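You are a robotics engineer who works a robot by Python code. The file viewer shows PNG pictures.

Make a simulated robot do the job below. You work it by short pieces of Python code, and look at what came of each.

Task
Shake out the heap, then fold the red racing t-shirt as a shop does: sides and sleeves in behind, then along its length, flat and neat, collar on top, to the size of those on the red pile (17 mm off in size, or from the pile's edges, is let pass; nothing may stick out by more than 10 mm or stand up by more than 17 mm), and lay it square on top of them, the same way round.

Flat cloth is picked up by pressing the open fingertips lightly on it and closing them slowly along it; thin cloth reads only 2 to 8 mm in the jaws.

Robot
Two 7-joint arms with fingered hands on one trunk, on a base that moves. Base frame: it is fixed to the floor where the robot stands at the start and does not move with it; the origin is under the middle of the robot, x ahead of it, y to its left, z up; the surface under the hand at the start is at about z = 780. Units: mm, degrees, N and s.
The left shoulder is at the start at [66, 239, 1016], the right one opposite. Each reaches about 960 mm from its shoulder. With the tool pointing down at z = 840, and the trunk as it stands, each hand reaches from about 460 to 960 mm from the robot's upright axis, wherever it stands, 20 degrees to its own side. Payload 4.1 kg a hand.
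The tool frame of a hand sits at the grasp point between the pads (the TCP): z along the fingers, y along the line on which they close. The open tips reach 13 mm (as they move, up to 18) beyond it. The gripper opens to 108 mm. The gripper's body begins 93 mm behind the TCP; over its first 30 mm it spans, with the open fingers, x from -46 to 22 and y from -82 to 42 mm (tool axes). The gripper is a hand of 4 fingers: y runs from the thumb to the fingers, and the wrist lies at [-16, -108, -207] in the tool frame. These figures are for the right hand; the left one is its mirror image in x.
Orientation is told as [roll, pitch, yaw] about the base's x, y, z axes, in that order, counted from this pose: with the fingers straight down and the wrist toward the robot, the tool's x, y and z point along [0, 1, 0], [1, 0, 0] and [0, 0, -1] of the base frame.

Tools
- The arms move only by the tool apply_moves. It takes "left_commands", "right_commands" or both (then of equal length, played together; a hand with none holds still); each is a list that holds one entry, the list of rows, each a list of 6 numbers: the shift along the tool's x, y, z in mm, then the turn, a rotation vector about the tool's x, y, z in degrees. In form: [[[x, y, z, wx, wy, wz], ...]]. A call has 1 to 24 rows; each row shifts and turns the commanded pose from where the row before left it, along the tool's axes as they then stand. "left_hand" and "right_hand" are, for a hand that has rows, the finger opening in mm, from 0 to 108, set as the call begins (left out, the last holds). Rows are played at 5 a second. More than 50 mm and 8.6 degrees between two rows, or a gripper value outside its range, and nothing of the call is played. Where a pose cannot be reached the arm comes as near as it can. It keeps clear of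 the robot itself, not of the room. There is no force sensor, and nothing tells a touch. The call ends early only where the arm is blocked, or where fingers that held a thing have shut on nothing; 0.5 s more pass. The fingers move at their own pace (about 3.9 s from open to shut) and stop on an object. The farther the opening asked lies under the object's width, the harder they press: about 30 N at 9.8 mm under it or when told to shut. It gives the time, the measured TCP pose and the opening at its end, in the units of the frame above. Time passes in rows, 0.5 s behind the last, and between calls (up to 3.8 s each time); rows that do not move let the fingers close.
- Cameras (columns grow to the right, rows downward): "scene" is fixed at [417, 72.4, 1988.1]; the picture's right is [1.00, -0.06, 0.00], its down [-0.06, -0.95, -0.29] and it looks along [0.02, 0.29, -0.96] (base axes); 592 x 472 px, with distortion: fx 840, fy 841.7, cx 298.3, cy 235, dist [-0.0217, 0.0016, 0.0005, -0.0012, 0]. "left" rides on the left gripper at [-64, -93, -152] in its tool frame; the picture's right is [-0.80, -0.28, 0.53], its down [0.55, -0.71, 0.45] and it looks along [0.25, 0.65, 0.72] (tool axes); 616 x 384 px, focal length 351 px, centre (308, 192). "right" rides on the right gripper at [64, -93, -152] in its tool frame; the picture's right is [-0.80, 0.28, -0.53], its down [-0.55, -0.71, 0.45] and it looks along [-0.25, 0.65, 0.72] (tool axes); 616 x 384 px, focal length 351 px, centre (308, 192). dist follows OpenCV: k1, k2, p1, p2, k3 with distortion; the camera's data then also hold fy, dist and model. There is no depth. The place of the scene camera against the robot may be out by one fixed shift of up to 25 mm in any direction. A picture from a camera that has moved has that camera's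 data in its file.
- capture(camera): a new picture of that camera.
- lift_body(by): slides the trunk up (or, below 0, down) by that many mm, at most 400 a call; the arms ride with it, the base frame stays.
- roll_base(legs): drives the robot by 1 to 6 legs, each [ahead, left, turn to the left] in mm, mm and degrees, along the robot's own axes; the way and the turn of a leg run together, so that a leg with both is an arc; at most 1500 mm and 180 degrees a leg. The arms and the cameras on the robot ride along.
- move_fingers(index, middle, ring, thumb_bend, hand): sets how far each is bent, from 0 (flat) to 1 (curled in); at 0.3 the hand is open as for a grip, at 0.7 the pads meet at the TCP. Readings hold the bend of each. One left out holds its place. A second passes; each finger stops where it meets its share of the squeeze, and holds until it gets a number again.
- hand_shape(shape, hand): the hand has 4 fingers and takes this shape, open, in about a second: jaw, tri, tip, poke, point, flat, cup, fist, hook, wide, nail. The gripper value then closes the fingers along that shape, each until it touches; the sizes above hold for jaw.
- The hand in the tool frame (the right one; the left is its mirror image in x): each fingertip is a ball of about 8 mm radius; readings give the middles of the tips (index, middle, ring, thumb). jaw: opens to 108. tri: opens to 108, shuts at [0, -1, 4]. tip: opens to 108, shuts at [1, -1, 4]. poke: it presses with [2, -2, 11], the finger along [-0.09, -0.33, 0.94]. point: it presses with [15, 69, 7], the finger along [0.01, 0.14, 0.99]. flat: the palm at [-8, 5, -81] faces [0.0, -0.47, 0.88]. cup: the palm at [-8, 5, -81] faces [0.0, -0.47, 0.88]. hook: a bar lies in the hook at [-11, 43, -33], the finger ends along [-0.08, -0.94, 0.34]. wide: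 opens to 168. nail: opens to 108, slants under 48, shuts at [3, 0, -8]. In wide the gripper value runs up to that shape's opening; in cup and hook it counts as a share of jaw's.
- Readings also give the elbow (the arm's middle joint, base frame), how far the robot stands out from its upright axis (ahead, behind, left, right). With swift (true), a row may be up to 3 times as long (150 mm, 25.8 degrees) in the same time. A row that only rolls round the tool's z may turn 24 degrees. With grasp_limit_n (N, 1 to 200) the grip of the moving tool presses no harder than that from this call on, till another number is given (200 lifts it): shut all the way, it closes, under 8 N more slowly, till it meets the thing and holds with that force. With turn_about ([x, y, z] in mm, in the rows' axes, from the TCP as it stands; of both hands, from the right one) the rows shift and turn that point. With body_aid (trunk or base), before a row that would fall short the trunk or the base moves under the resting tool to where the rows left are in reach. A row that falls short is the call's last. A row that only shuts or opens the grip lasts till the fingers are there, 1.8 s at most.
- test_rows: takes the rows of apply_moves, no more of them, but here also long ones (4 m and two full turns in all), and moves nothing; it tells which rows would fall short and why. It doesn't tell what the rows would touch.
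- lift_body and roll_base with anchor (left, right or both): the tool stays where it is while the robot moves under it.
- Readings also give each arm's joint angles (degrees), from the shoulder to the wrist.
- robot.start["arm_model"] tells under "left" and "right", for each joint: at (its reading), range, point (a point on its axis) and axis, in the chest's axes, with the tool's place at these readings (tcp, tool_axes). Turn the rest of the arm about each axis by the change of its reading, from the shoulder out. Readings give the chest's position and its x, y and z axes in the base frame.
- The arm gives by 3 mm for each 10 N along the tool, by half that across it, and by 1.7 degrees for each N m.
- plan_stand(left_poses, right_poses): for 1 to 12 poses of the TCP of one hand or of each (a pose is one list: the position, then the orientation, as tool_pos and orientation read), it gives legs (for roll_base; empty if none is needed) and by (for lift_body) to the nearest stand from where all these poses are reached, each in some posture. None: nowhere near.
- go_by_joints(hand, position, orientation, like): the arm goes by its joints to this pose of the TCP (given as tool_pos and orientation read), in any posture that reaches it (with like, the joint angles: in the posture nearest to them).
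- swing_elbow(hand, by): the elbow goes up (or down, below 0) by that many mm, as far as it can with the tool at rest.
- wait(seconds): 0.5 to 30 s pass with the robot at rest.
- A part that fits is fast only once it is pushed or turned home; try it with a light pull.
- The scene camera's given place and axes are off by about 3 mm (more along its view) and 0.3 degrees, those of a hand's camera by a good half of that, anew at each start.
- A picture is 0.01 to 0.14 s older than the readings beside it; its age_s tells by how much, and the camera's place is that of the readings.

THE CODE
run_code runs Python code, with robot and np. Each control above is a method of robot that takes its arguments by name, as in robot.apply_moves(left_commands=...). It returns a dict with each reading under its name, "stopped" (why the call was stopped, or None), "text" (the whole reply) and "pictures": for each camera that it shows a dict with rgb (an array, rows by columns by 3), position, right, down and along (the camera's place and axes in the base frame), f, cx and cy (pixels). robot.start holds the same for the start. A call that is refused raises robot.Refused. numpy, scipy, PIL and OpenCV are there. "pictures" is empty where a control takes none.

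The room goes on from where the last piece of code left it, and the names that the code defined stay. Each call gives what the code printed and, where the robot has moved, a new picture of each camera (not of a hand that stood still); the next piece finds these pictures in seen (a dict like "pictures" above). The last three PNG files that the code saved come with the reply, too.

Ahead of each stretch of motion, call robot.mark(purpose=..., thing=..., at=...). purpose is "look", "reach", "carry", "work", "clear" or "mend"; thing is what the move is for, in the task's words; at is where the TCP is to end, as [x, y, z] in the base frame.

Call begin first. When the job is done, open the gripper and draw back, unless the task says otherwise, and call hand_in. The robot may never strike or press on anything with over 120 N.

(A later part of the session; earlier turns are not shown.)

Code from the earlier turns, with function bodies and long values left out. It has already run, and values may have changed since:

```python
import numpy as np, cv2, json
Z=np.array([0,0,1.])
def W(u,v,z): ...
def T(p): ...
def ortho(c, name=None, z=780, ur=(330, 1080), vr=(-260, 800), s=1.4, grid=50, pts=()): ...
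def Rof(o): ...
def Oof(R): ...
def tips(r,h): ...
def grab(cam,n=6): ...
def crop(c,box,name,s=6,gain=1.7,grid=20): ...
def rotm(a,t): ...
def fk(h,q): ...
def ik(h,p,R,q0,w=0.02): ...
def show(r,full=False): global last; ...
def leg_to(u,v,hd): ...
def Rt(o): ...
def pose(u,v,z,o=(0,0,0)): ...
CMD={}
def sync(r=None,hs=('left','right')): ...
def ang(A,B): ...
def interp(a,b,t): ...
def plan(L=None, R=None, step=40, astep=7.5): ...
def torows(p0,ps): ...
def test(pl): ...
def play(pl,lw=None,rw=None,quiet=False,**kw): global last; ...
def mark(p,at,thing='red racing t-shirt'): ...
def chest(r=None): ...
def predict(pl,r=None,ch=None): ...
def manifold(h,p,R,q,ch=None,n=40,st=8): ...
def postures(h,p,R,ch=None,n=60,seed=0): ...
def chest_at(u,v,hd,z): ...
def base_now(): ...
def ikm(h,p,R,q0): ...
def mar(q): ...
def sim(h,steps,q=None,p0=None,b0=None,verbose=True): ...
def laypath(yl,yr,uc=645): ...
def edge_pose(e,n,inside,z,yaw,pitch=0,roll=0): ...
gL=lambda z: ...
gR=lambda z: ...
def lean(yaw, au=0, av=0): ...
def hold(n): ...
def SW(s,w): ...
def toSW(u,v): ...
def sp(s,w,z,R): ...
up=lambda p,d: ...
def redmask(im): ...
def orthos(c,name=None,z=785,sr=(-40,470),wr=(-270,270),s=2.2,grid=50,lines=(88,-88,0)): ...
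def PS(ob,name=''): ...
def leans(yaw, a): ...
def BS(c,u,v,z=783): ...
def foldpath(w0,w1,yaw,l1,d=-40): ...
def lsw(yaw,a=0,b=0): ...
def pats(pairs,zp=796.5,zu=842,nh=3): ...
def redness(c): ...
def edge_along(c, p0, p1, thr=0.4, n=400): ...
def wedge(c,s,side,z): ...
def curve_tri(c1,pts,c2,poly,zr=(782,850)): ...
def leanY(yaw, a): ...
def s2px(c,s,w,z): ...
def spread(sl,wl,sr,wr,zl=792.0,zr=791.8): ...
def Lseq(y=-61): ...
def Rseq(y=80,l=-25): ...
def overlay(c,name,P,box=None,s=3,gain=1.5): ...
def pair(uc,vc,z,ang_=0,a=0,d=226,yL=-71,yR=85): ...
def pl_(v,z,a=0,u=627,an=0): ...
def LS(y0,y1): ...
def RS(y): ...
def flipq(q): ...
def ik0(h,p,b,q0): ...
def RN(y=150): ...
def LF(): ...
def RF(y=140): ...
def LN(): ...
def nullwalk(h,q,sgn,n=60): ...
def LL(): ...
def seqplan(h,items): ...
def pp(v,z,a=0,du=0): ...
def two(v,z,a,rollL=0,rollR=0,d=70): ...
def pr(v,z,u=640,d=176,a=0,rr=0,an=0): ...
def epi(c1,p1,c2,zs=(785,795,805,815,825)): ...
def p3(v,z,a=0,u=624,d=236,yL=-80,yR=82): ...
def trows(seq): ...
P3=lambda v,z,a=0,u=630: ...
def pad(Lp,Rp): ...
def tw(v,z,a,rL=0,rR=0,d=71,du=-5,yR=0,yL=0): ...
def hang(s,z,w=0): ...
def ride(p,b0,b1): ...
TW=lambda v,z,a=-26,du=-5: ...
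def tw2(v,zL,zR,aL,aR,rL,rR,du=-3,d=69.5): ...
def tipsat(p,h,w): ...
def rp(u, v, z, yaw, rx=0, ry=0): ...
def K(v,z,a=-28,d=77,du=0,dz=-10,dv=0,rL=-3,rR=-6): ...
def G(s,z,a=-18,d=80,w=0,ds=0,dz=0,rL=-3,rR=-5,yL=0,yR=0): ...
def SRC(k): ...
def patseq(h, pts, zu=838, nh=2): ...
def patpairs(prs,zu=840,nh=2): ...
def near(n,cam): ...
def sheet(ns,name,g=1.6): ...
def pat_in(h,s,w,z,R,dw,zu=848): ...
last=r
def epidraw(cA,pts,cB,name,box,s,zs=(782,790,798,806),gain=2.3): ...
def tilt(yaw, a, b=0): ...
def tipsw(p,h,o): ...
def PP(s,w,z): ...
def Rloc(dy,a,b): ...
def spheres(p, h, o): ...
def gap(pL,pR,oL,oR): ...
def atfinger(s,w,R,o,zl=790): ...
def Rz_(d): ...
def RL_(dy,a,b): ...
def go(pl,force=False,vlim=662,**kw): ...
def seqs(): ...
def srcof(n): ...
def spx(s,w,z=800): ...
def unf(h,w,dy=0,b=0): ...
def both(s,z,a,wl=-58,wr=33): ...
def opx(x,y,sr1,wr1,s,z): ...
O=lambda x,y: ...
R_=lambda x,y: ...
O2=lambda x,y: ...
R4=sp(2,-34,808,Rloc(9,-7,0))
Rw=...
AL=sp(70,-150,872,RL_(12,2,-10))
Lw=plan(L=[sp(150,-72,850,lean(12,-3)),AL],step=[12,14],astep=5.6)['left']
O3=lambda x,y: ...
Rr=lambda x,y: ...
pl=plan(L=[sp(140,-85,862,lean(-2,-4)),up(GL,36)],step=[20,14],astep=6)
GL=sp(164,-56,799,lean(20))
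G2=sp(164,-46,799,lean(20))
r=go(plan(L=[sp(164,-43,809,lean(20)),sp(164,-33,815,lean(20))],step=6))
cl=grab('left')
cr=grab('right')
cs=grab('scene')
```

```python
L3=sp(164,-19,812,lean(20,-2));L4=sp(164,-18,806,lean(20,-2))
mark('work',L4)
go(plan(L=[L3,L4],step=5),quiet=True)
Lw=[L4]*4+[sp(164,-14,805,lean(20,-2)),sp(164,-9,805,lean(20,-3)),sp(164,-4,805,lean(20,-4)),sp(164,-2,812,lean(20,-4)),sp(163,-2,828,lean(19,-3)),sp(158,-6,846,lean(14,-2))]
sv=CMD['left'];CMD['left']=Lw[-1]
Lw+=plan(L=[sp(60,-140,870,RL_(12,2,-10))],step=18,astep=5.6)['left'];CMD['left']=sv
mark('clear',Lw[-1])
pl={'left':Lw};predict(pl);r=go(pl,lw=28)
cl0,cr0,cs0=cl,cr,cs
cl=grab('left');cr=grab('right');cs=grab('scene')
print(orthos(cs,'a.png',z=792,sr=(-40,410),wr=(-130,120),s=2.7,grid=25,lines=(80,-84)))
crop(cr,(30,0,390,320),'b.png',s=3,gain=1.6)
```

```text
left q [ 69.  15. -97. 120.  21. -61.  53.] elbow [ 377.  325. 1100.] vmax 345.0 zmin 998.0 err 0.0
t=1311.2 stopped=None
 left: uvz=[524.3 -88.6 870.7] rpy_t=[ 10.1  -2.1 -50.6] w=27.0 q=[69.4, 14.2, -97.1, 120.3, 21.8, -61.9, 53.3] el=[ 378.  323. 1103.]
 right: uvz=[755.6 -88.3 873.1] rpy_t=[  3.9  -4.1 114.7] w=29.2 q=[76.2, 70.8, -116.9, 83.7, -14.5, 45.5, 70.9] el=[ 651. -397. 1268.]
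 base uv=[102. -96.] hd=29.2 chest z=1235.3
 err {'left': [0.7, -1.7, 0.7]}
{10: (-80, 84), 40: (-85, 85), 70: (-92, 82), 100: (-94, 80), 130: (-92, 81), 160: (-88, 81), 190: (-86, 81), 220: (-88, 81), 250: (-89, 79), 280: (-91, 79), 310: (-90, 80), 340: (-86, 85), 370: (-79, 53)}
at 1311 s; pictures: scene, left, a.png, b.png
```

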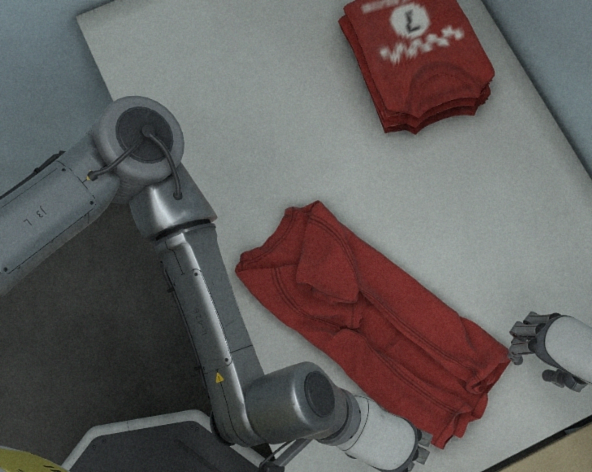

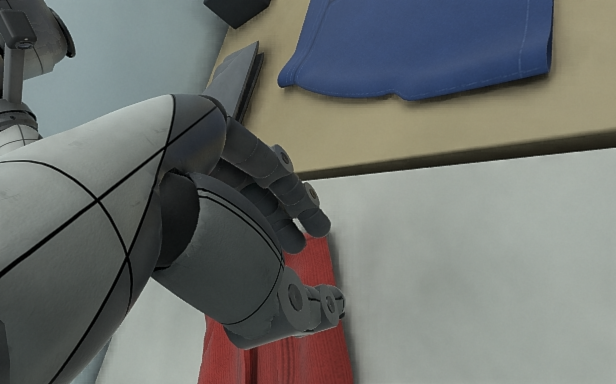

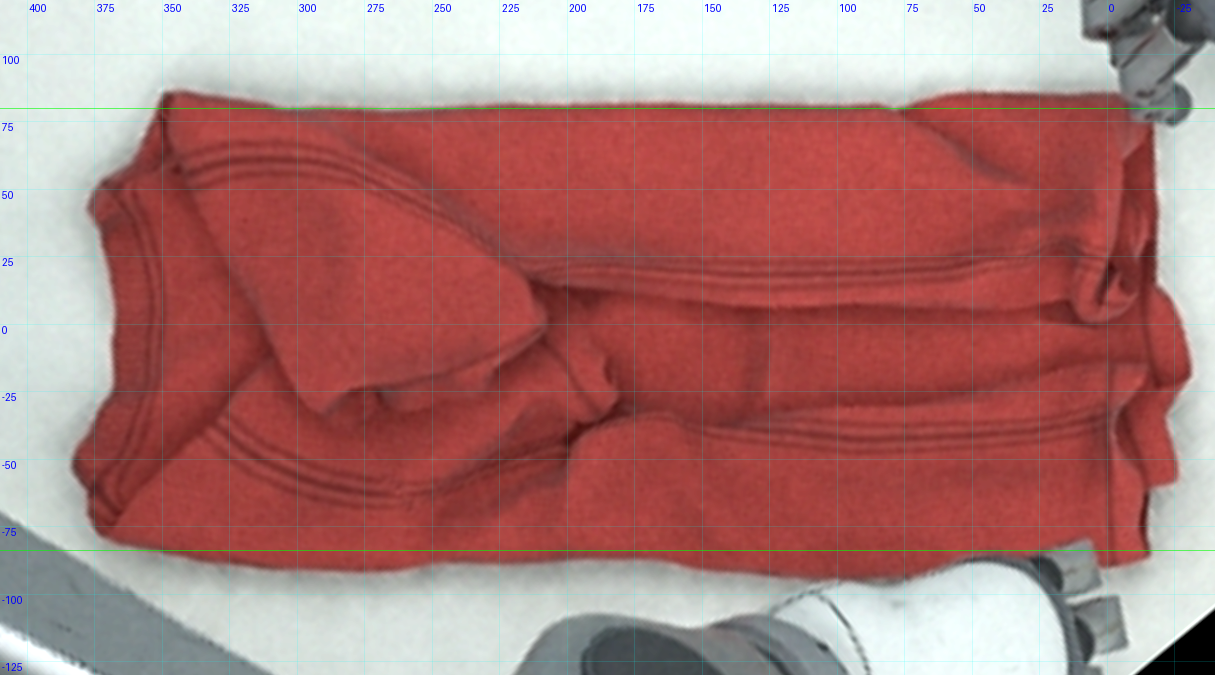

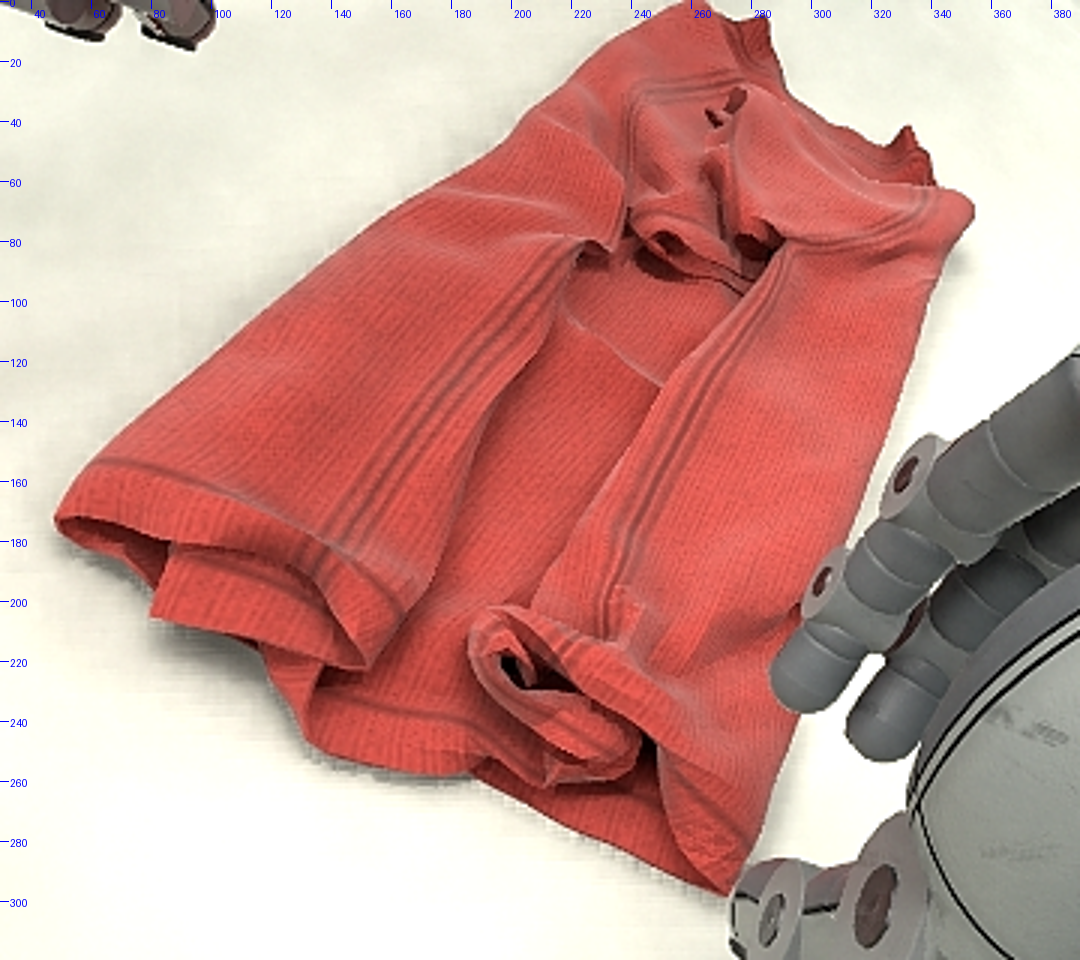

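```python
PL=sp(-2,-51,792.4,RL_(-3,1,-4));PR=sp(-3,42,792.5,Rloc(0,-2,3))
print(tipsw(PL,'left',48),tipsw(PR,'right',48),gap(PL,PR,48,48))
mark('reach',PR)
pl=plan(L=[sp(15,-70,855,RL_(1,1,-6)),up(PL,40)],R=[sp(-14,50,855,Rloc(0,-3,3)),up(PR,40)],step=[22,12],astep=5);predict(pl)
r=go(pl,lw=48,rw=48)
cl0,cr0,cs0=cl,cr,cs
cl=grab('left');cr=grab('right')
overlay(cl,'a.png',tips(last,'left')-Z*40,box=(200,130,490,384),s=3.6,gain=1.8)
overlay(cr,'b.png',tips(last,'right')-Z*40,box=(110,130,400,384),s=3.6,gain=1.6)
for h in ('left','right'): print(np.round([[*toSW(*T(x)[:2]),x[2]-40] for x in tips(r,h)],1).tolist())
```

```text
[[-34.0, -60.0, 788.4], [-34.0, -41.0, 789.8], [-34.0, -23.0, 795.0], [30.0, -48.0, 789.4]] [[29.0, 33.0, 790.1], [29.0, 52.0, 789.1], [29.0, 70.0, 792.1], [-35.0, 44.0, 788.7]] (31, 28, 27)
left q [  81.    8. -101.   93.   55.  -29.   25.] elbow [ 424.  272. 1165.] vmax 322.0 zmin 1112.0 err 0.0
right q [  74.   68. -118.   89.  -17.   35.   73.] elbow [ 661. -387. 1248.] vmax -387.0 zmin 1248.0 err 0.0
t=1313.1 stopped=None
 left: uvz=[ 631.8 -107.7  833.2] rpy_t=[  4.   -0.8 -65.3] w=45.0 q=[81.6, 7.2, -100.6, 93.3, 55.0, -29.7, 25.3] el=[ 422.  271. 1168.]
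 right: uvz=[714.2 -66.2 833.1] rpy_t=[  3.2  -2.3 114.6] w=47.2 q=[74.1, 68.3, -117.4, 89.9, -17.3, 35.0, 72.9] el=[ 656. -387. 1252.]
 base uv=[102. -96.] hd=29.2 chest z=1235.5
 err {'left': [1.5, -2.2, 0.8], 'right': [-0.9, 1.1, 0.6]}
[[-35.9, -58.7, 788.5], [-36.2, -40.2, 790.5], [-36.4, -22.6, 795.4], [28.3, -46.7, 789.9]]
[[30.4, 32.6, 790.8], [28.6, 51.3, 789.7], [31.1, 69.9, 792.9], [-33.6, 44.2, 788.7]]
at 1313 s; pictures: scene, right, left, a.png, b.png
```

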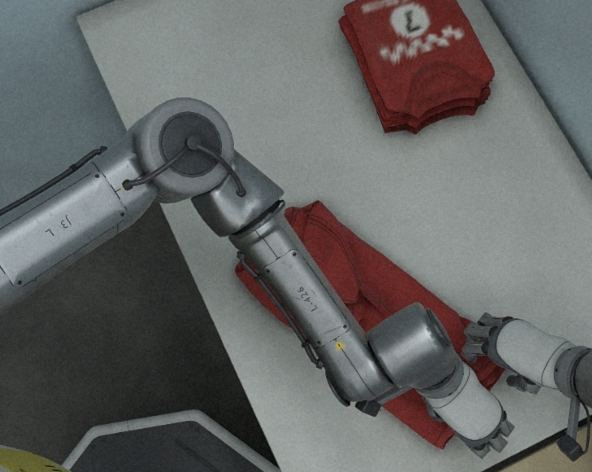

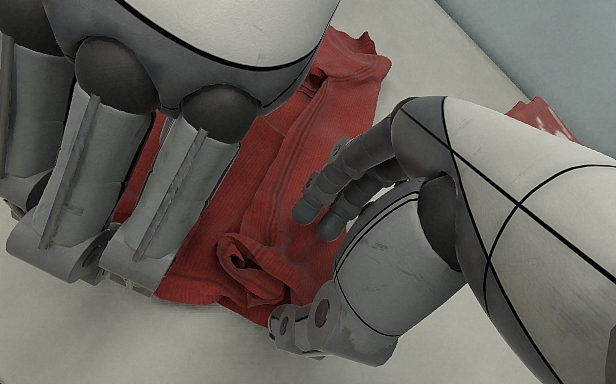

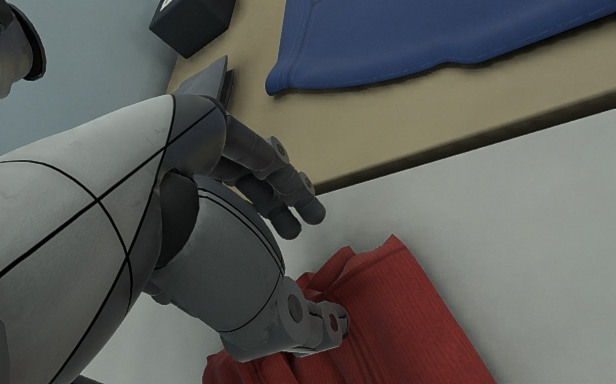

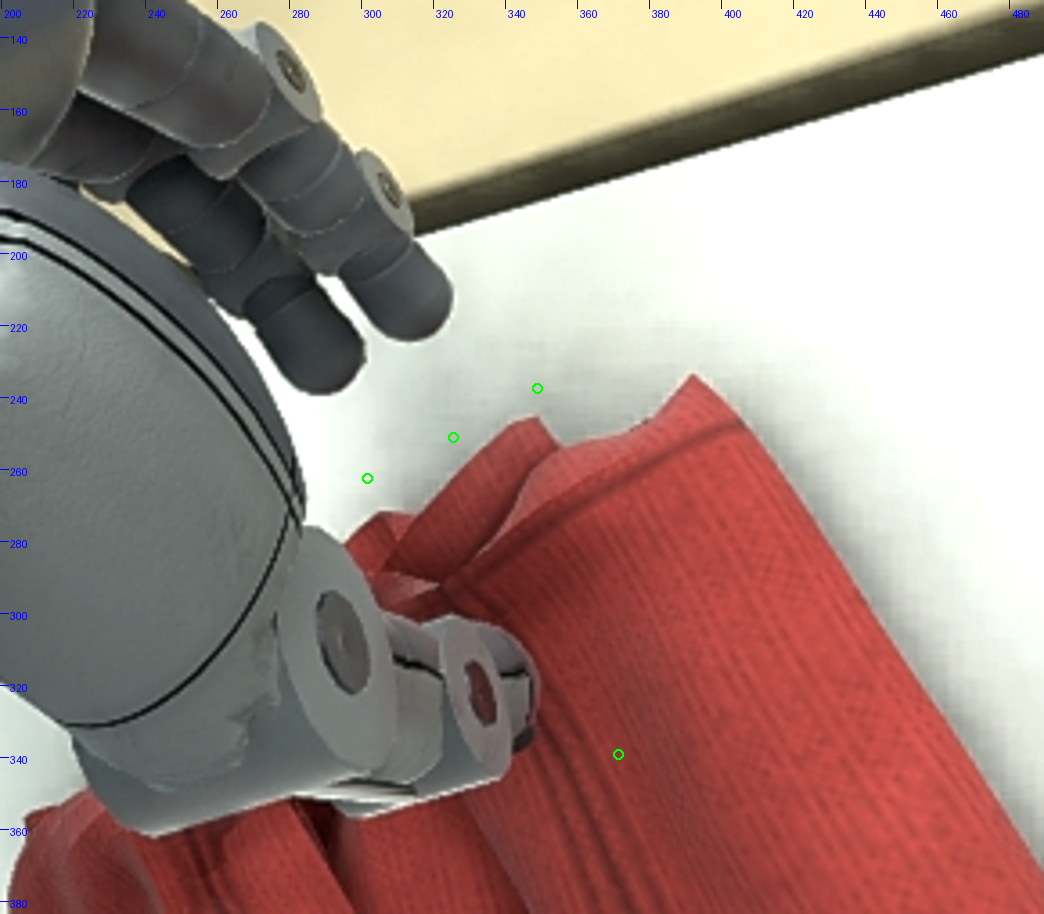

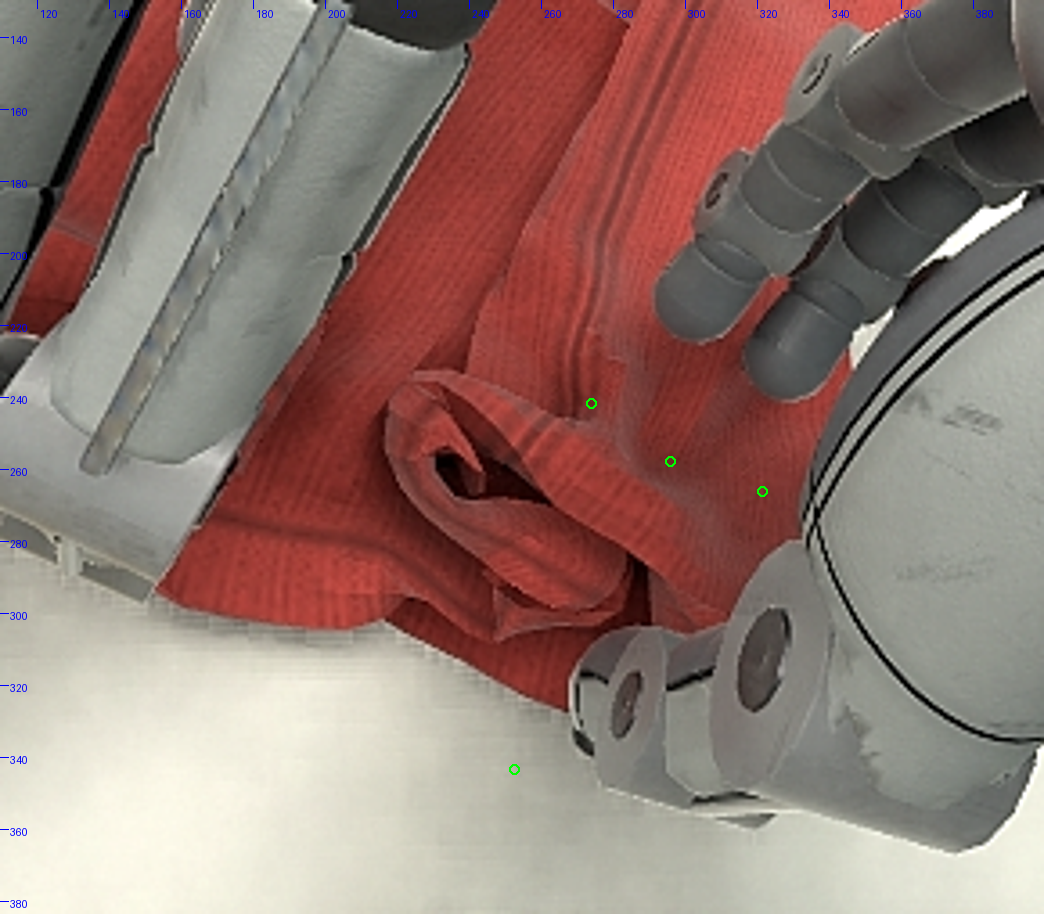

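```python
PL=sp(0,-51,791.8,RL_(-3,1,-3));PR=sp(0,41,791.8,Rloc(0,-1.5,2))
mark('reach',PR)
go(plan(L=[up(PL,24),up(PL,12),PL],R=[up(PR,24),up(PR,12),PR],step=[9,7,4]),lw=48,rw=48,quiet=True)
PL2=sp(14,-51,791.8,PL[1]);PR2=sp(14,41,791.8,PR[1])
pl=plan(L=[PL2],R=[PR2],step=1.8);pl={h:pl[h]+[pl[h][-1]]*3 for h in pl}
r=play(pl,lw=0,rw=0)
Lw=[sp(17,-51,806,RL_(-3,0,-4)),sp(25,-51,832,RL_(-3,0,-4))];Rw=[sp(17,41,806,Rloc(0,-1,3)),sp(25,41,832,Rloc(0,0,3))]
mark('work',Rw[-1])
r=go(plan(L=Lw,R=Rw,step=[7,11]))
cl0,cr0,cs0=cl,cr,cs
cl=grab('left');cr=grab('right')
crop(cl,(200,130,490,384),'a.png',s=3.2,gain=1.8);crop(cr,(110,130,400,384),'b.png',s=3.2,gain=1.6)
```

```text
t=1317.8 stopped=None
 left: uvz=[625.3 -92.4 794.7] rpy_t=[  3.3  -0.7 -65.2] w=0.0 q=[77.6, 7.3, -102.7, 90.7, 54.0, -27.4, 22.9] el=[ 413.  275. 1141.]
 right: uvz=[706.3 -50.7 796.5] rpy_t=[  2.   -1.9 114.7] w=0.0 q=[70.0, 64.5, -115.8, 87.9, -16.8, 31.1, 70.9] el=[ 659. -373. 1223.]
 base uv=[102. -96.] hd=29.2 chest z=1235.6
 err {'left': [1.7, -1.3, 2.9], 'right': [-0.7, 1.6, 4.7]}
t=1319.8 stopped=None
 left: uvz=[620.3 -82.8 833.1] rpy_t=[  3.9   0.  -65.2] w=0.0 q=[81.5, 10.7, -101.3, 97.1, 53.9, -30.1, 26.0] el=[ 416.  293. 1172.]
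 right: uvz=[701.9 -42.  833.2] rpy_t=[  2.9   0.  114.8] w=0.0 q=[77.2, 65.5, -119.8, 91.7, -19.6, 31.2, 77.9] el=[ 663. -365. 1258.]
 base uv=[102. -96.] hd=29.2 chest z=1234.9
 err {'left': [1.2, -1.7, 1.1], 'right': [-0.6, 0.3, 1.2]}
at 1320 s; pictures: scene, right, left, a.png, b.png
```

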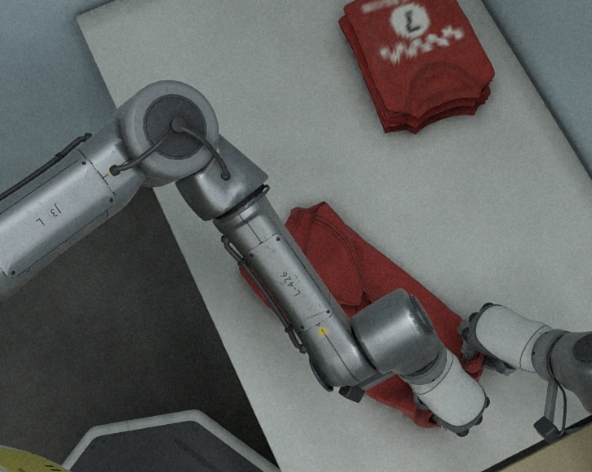

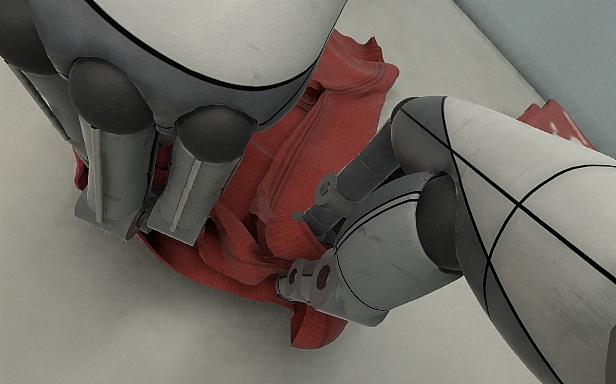

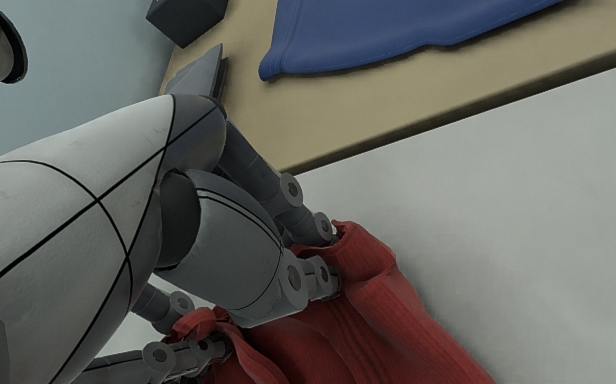

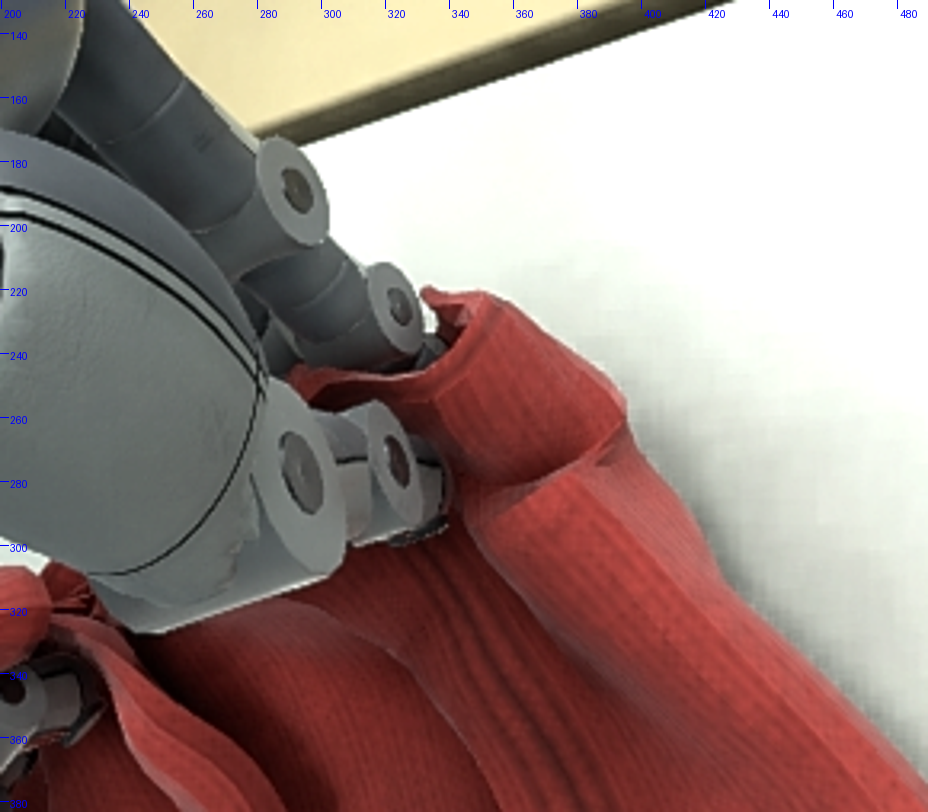

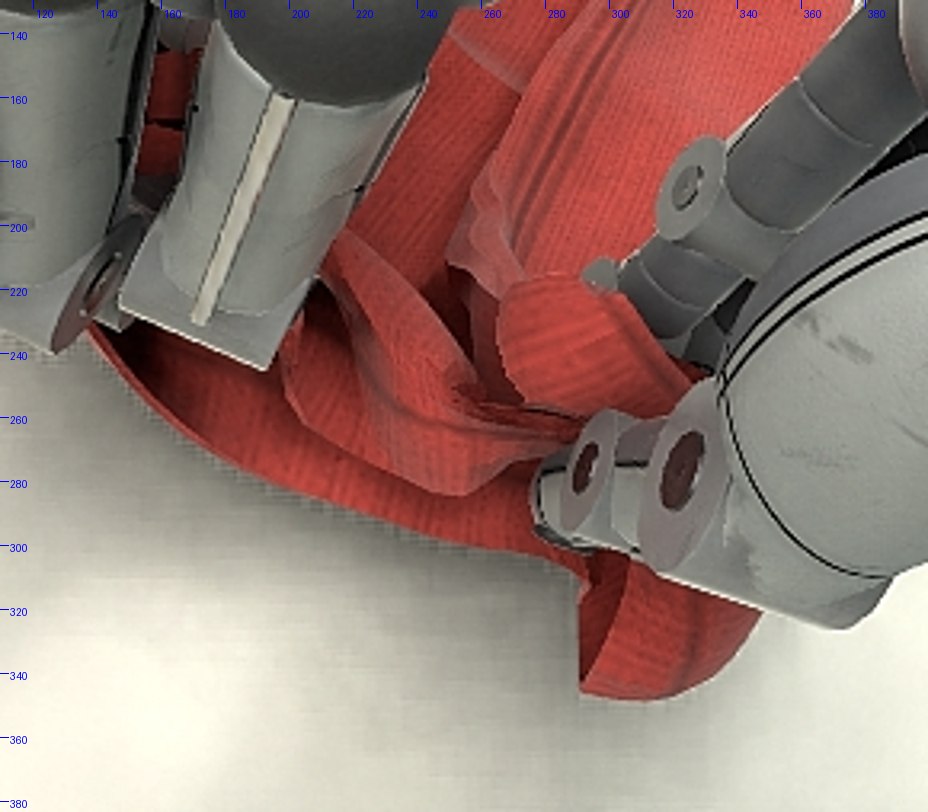

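```python
cs=grab('scene')
for p in [(140,235),(170,268),(200,283),(250,300),(290,308),(291,345),(250,284)]:
    print(p,[BS(cr,*p,z).tolist() for z in (783,795,810,825)])
print(orthos(cs,'a.png',z=792,sr=(-40,410),wr=(-130,130),s=2.7,grid=25,lines=(80,-84)))
crop(cr,(40,100,420,384),'b.png',s=3,gain=1.5)
for h in ('left','right'): print(np.round([[*toSW(*T(x)[:2]),x[2]] for x in tips(last,h)],1).tolist())
```

```text
(140, 235) [[19.0, -40.0], [14.0, -39.0], [8.0, -37.0], [1.0, -35.0]]
(170, 268) [[10.0, -16.0], [6.0, -16.0], [-0.0, -16.0], [-6.0, -16.0]]
(200, 283) [[11.0, 3.0], [6.0, 2.0], [0.0, 0.0], [-5.0, -1.0]]
(250, 300) [[16.0, 34.0], [11.0, 31.0], [5.0, 28.0], [-1.0, 24.0]]
(290, 308) [[23.0, 61.0], [18.0, 56.0], [11.0, 50.0], [5.0, 45.0]]
(291, 345) [[3.0, 69.0], [-1.0, 64.0], [-6.0, 58.0], [-11.0, 51.0]]
(250, 284) [[25.0, 30.0], [19.0, 28.0], [12.0, 24.0], [6.0, 21.0]]
{10: (-67, 41), 40: (-80, 34), 70: (-83, 63), 100: (-92, 79), 130: (58, 80), 160: (59, 81), 190: (10, 81), 220: (-19, 81), 250: (-11, 80), 280: (-2, 82), 310: (-86, 86), 340: (-80, 89), 370: (-71, -67)}
[[19.4, -60.4, 827.3], [20.1, -38.9, 828.6], [23.5, -21.9, 834.9], [33.2, -51.0, 829.9]]
[[29.5, 31.9, 829.2], [30.4, 49.9, 828.0], [25.7, 67.8, 830.5], [13.9, 40.4, 828.7]]
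at 1320 s; pictures: a.png, b.png
```

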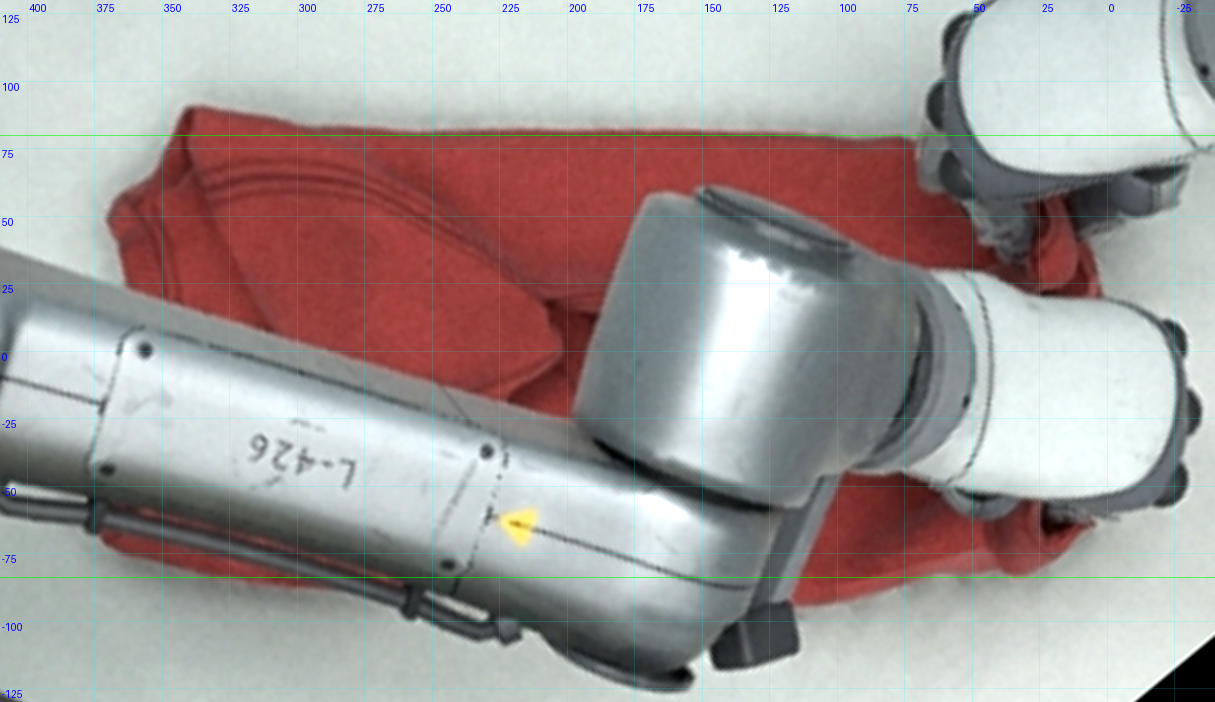

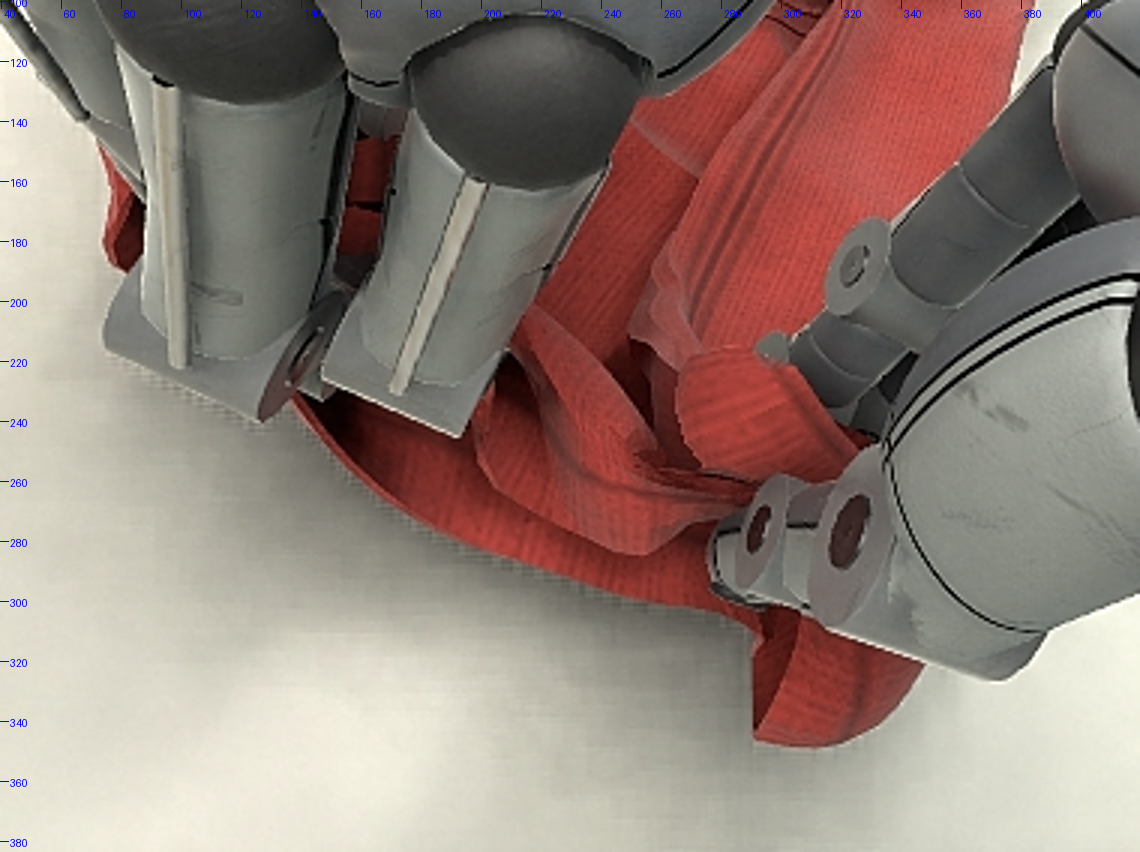

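```python
mark('mend',sp(14,41,792,Rloc(0,-9,2)))
go(plan(L=[sp(17,-51,812,RL_(-3,0,-4)),sp(13,-51,799,RL_(-3,0,-4))],R=[sp(17,41,812,Rloc(0,-1,3)),sp(13,41,801,Rloc(0,-2,2))],step=[11,7]),quiet=True)
Rw=[sp(13-15*f,41,801+1.5*f,Rloc(0,-2-5*f,2)) for f in np.linspace(0,1,9)[1:]]+[CMD['right']]*0
Rw+=[Rw[-1]]*2
r=go({'right':Rw},rw=48,quiet=True)
cr=grab('right');cl=grab('left')
G=sp(-2,41,795.3,Rloc(0,-9,2))
t=tipsw(G,'right',48);print(t)
overlay(cr,'b.png',np.array([PP(*x) for x in t]),box=(110,130,400,384),s=3.6,gain=1.6)
```

```text
[[30.0, 32.0, 796.6], [30.0, 51.0, 796.0], [30.0, 69.0, 799.3], [-33.0, 43.0, 787.7]]
at 1324 s; pictures: scene, right, left, b.png
```

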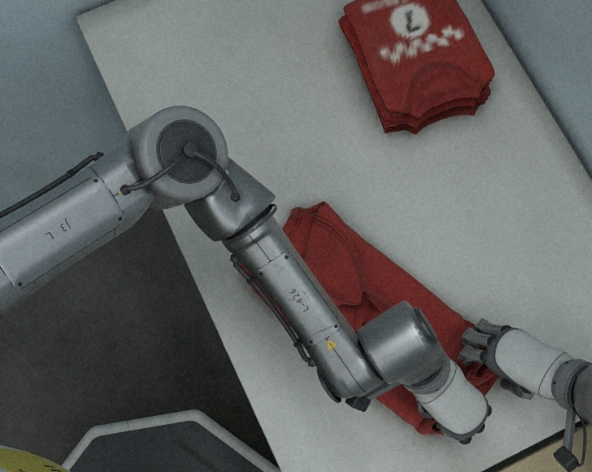

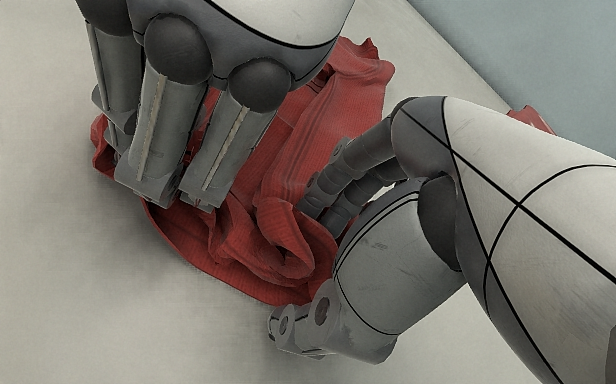

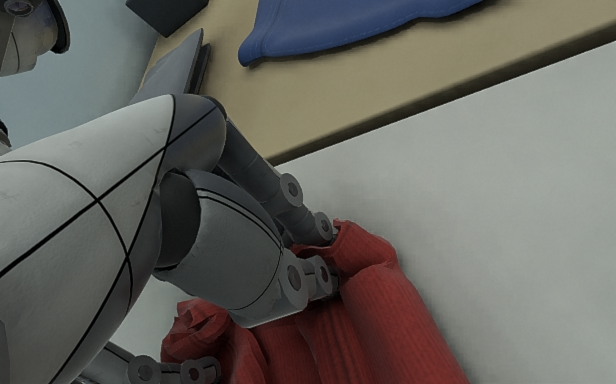

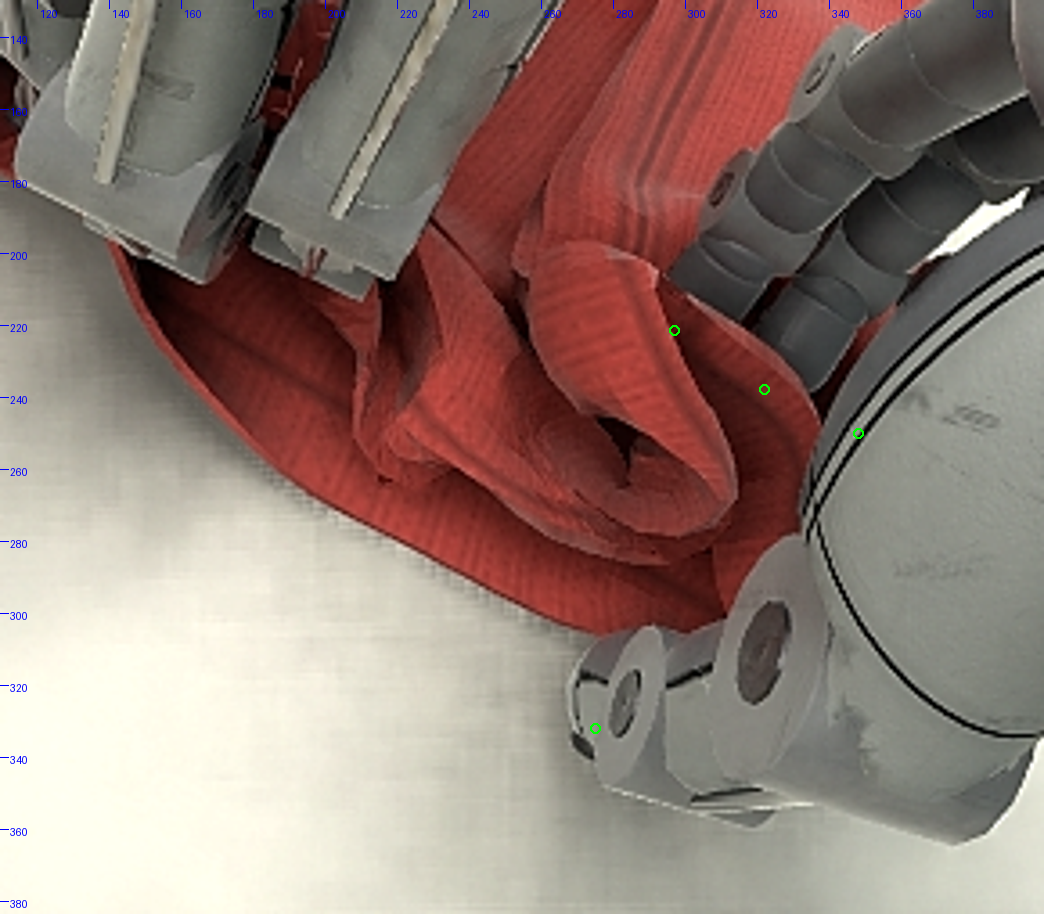

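```python
G=sp(-2,40,794.8,Rloc(0,-9,2))
mark('mend',G)
go(plan(R=[G],step=4),quiet=True)
G2=sp(12,40,791.3,Rloc(0,-10,2))
play({'right':seqplan('right',[(G2,1.8),(None,3)])},rw=0)
Lw=[sp(16,-51,808,RL_(-3,0,-4)),sp(25,-51,834,RL_(-3,0,-4))];Rw=[sp(16,40,806,Rloc(0,-7,3)),sp(25,40,834,Rloc(0,-3,3))]
mark('work',Rw[-1])
r=go(plan(L=Lw,R=Rw,step=[7,11]))
cl=grab('left');cr=grab('right');cs=grab('scene')
crop(cr,(60,130,400,384),'b.png',s=3.2,gain=1.6)
print(orthos(cs,None,z=792,sr=(-40,410),wr=(-130,130),s=2.7))
```

```text
t=1327.6 stopped=None
 left: uvz=[625.1 -94.1 799.7] rpy_t=[  3.9   0.  -65.2] w=0.0 q=[78.4, 7.2, -102.8, 91.4, 53.1, -28.5, 24.3] el=[ 415.  275. 1146.]
 right: uvz=[707.1 -55.1 796.9] rpy_t=[  1.8  -9.8 114.3] w=0.0 q=[63.0, 66.3, -109.1, 86.4, -10.0, 35.8, 61.5] el=[ 649. -397. 1200.]
 base uv=[102. -96.] hd=29.2 chest z=1235.7
 err {'right': [0.1, -0.6, 5.6]}
t=1329.6 stopped=None
 left: uvz=[620.3 -82.6 834.9] rpy_t=[  3.9   0.  -65.2] w=0.0 q=[81.3, 10.8, -100.9, 97.2, 54.1, -30.5, 25.6] el=[ 415.  293. 1172.]
 right: uvz=[700.6 -42.7 836.2] rpy_t=[  2.8  -3.1 114.7] w=0.0 q=[74.7, 66.9, -117.2, 91.9, -16.9, 32.2, 74.0] el=[ 659. -377. 1251.]
 base uv=[102. -96.] hd=29.2 chest z=1235.7
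 err {'left': [1.3, -1.5, 0.9], 'right': [-0.9, 0.1, 2.2]}
{10: (-69, 40), 40: (-80, 32), 70: (-87, 77), 100: (-93, 79), 130: (59, 80), 160: (59, 81), 190: (11, 82), 220: (-19, 82), 250: (-11, 81), 280: (-2, 82), 310: (-86, 86), 340: (-80, 89), 370: (-71, -66)}
at 1330 s; pictures: scene, right, left, b.png
```

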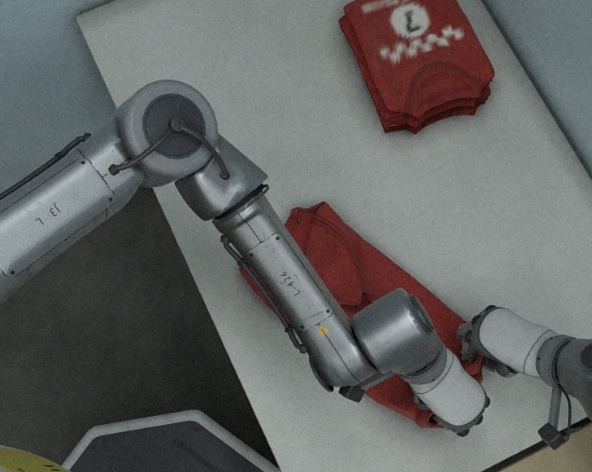

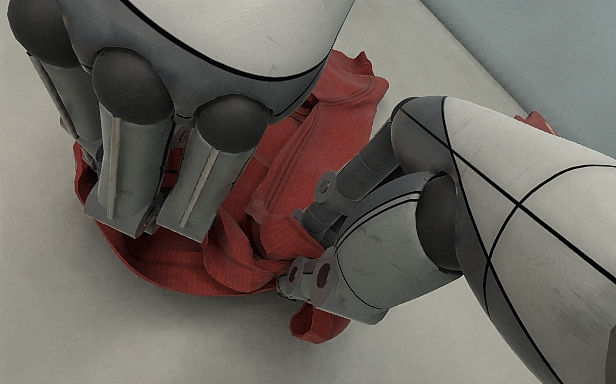

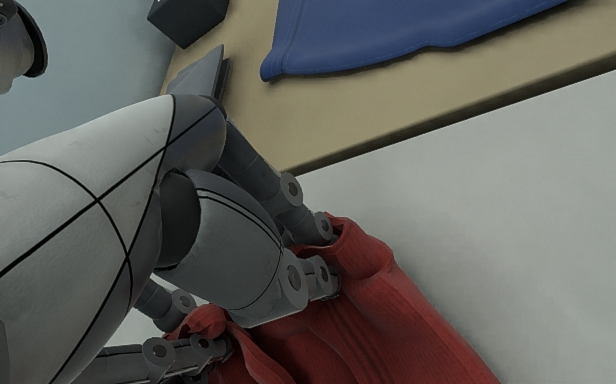

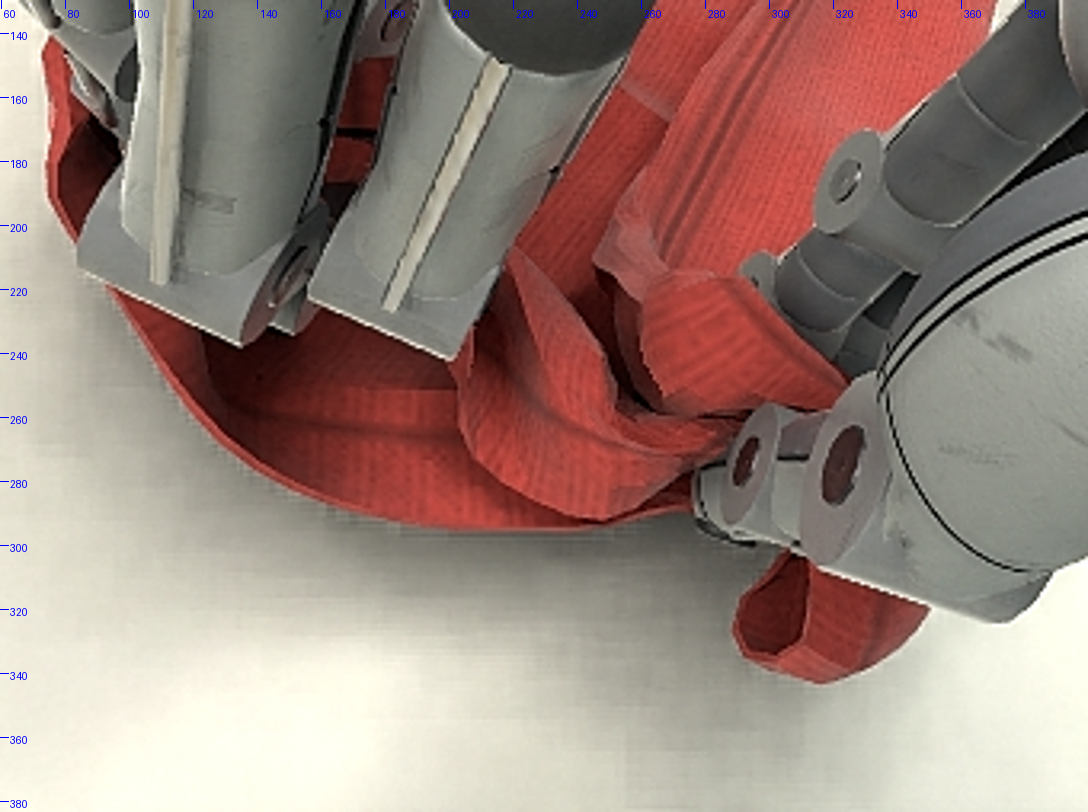

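```python
S=[(42,866,0),(72,896,1),(108,912,3),(150,916,6),(192,904,9),(225,880,12),(245,855,15),(255,840,18)]
Lw=[];Rw=[]
for s,z,l in S:
    f=(s-25)/245
    Lw.append(sp(s+4*f,-51+5*f,z,RL_(-3-4*f,l,-4)));Rw.append(sp(s-4*f,40+5*f,z,Rloc(-4*f,l-3*(1-f),3)))
pl=plan(L=Lw,R=Rw,step=[18,22,22,22,22,22,17,10]);predict(pl)
print(min(gap(a,b,0,0)[0] for a,b in zip(pl['left'],pl['right'])))
mark('work',Rw[-1])
r=go(pl)
cl=grab('left');cr=grab('right');cs=grab('scene')
print(orthos(cs,'a.png',z=795,sr=(110,410),wr=(-130,130),s=3.6,grid=25,lines=(84,-88)))
```

```text
left q [  79.   46. -117.  115.   55.    7.    4.] elbow [ 280.  473. 1224.] vmax 473.0 zmin 1178.0 err 0.0
right q [ 101.   26. -139.   85.  -16.   20.  115.] elbow [ 639.  -85. 1321.] vmax -85.0 zmin 1254.0 err 0.0
29
t=1334.6 stopped=None
 left: uvz=[526.6 131.  840.9] rpy_t=[  4.5 -18.1 -70.4] w=0.0 q=[79.0, 46.1, -114.9, 115.9, 57.8, 4.3, 1.4] el=[ 276.  476. 1220.]
 right: uvz=[609.4 164.6 842.3] rpy_t=[  3.   17.4 112.2] w=0.0 q=[102.2, 27.4, -138.5, 87.0, -17.0, 19.4, 115.2] el=[ 637.  -90. 1326.]
 base uv=[102. -96.] hd=29.2 chest z=1231.5
 err {'left': [1.8, -1.9, 0.9], 'right': [-1.0, 0.2, 2.3]}
{160: (-92, 81), 190: (-90, 82), 220: (-90, 86), 250: (-88, 48), 280: (-89, 38), 310: (-86, 54), 340: (-81, 71), 370: (-71, -38)}
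at 1335 s; pictures: scene, right, left, a.png
```

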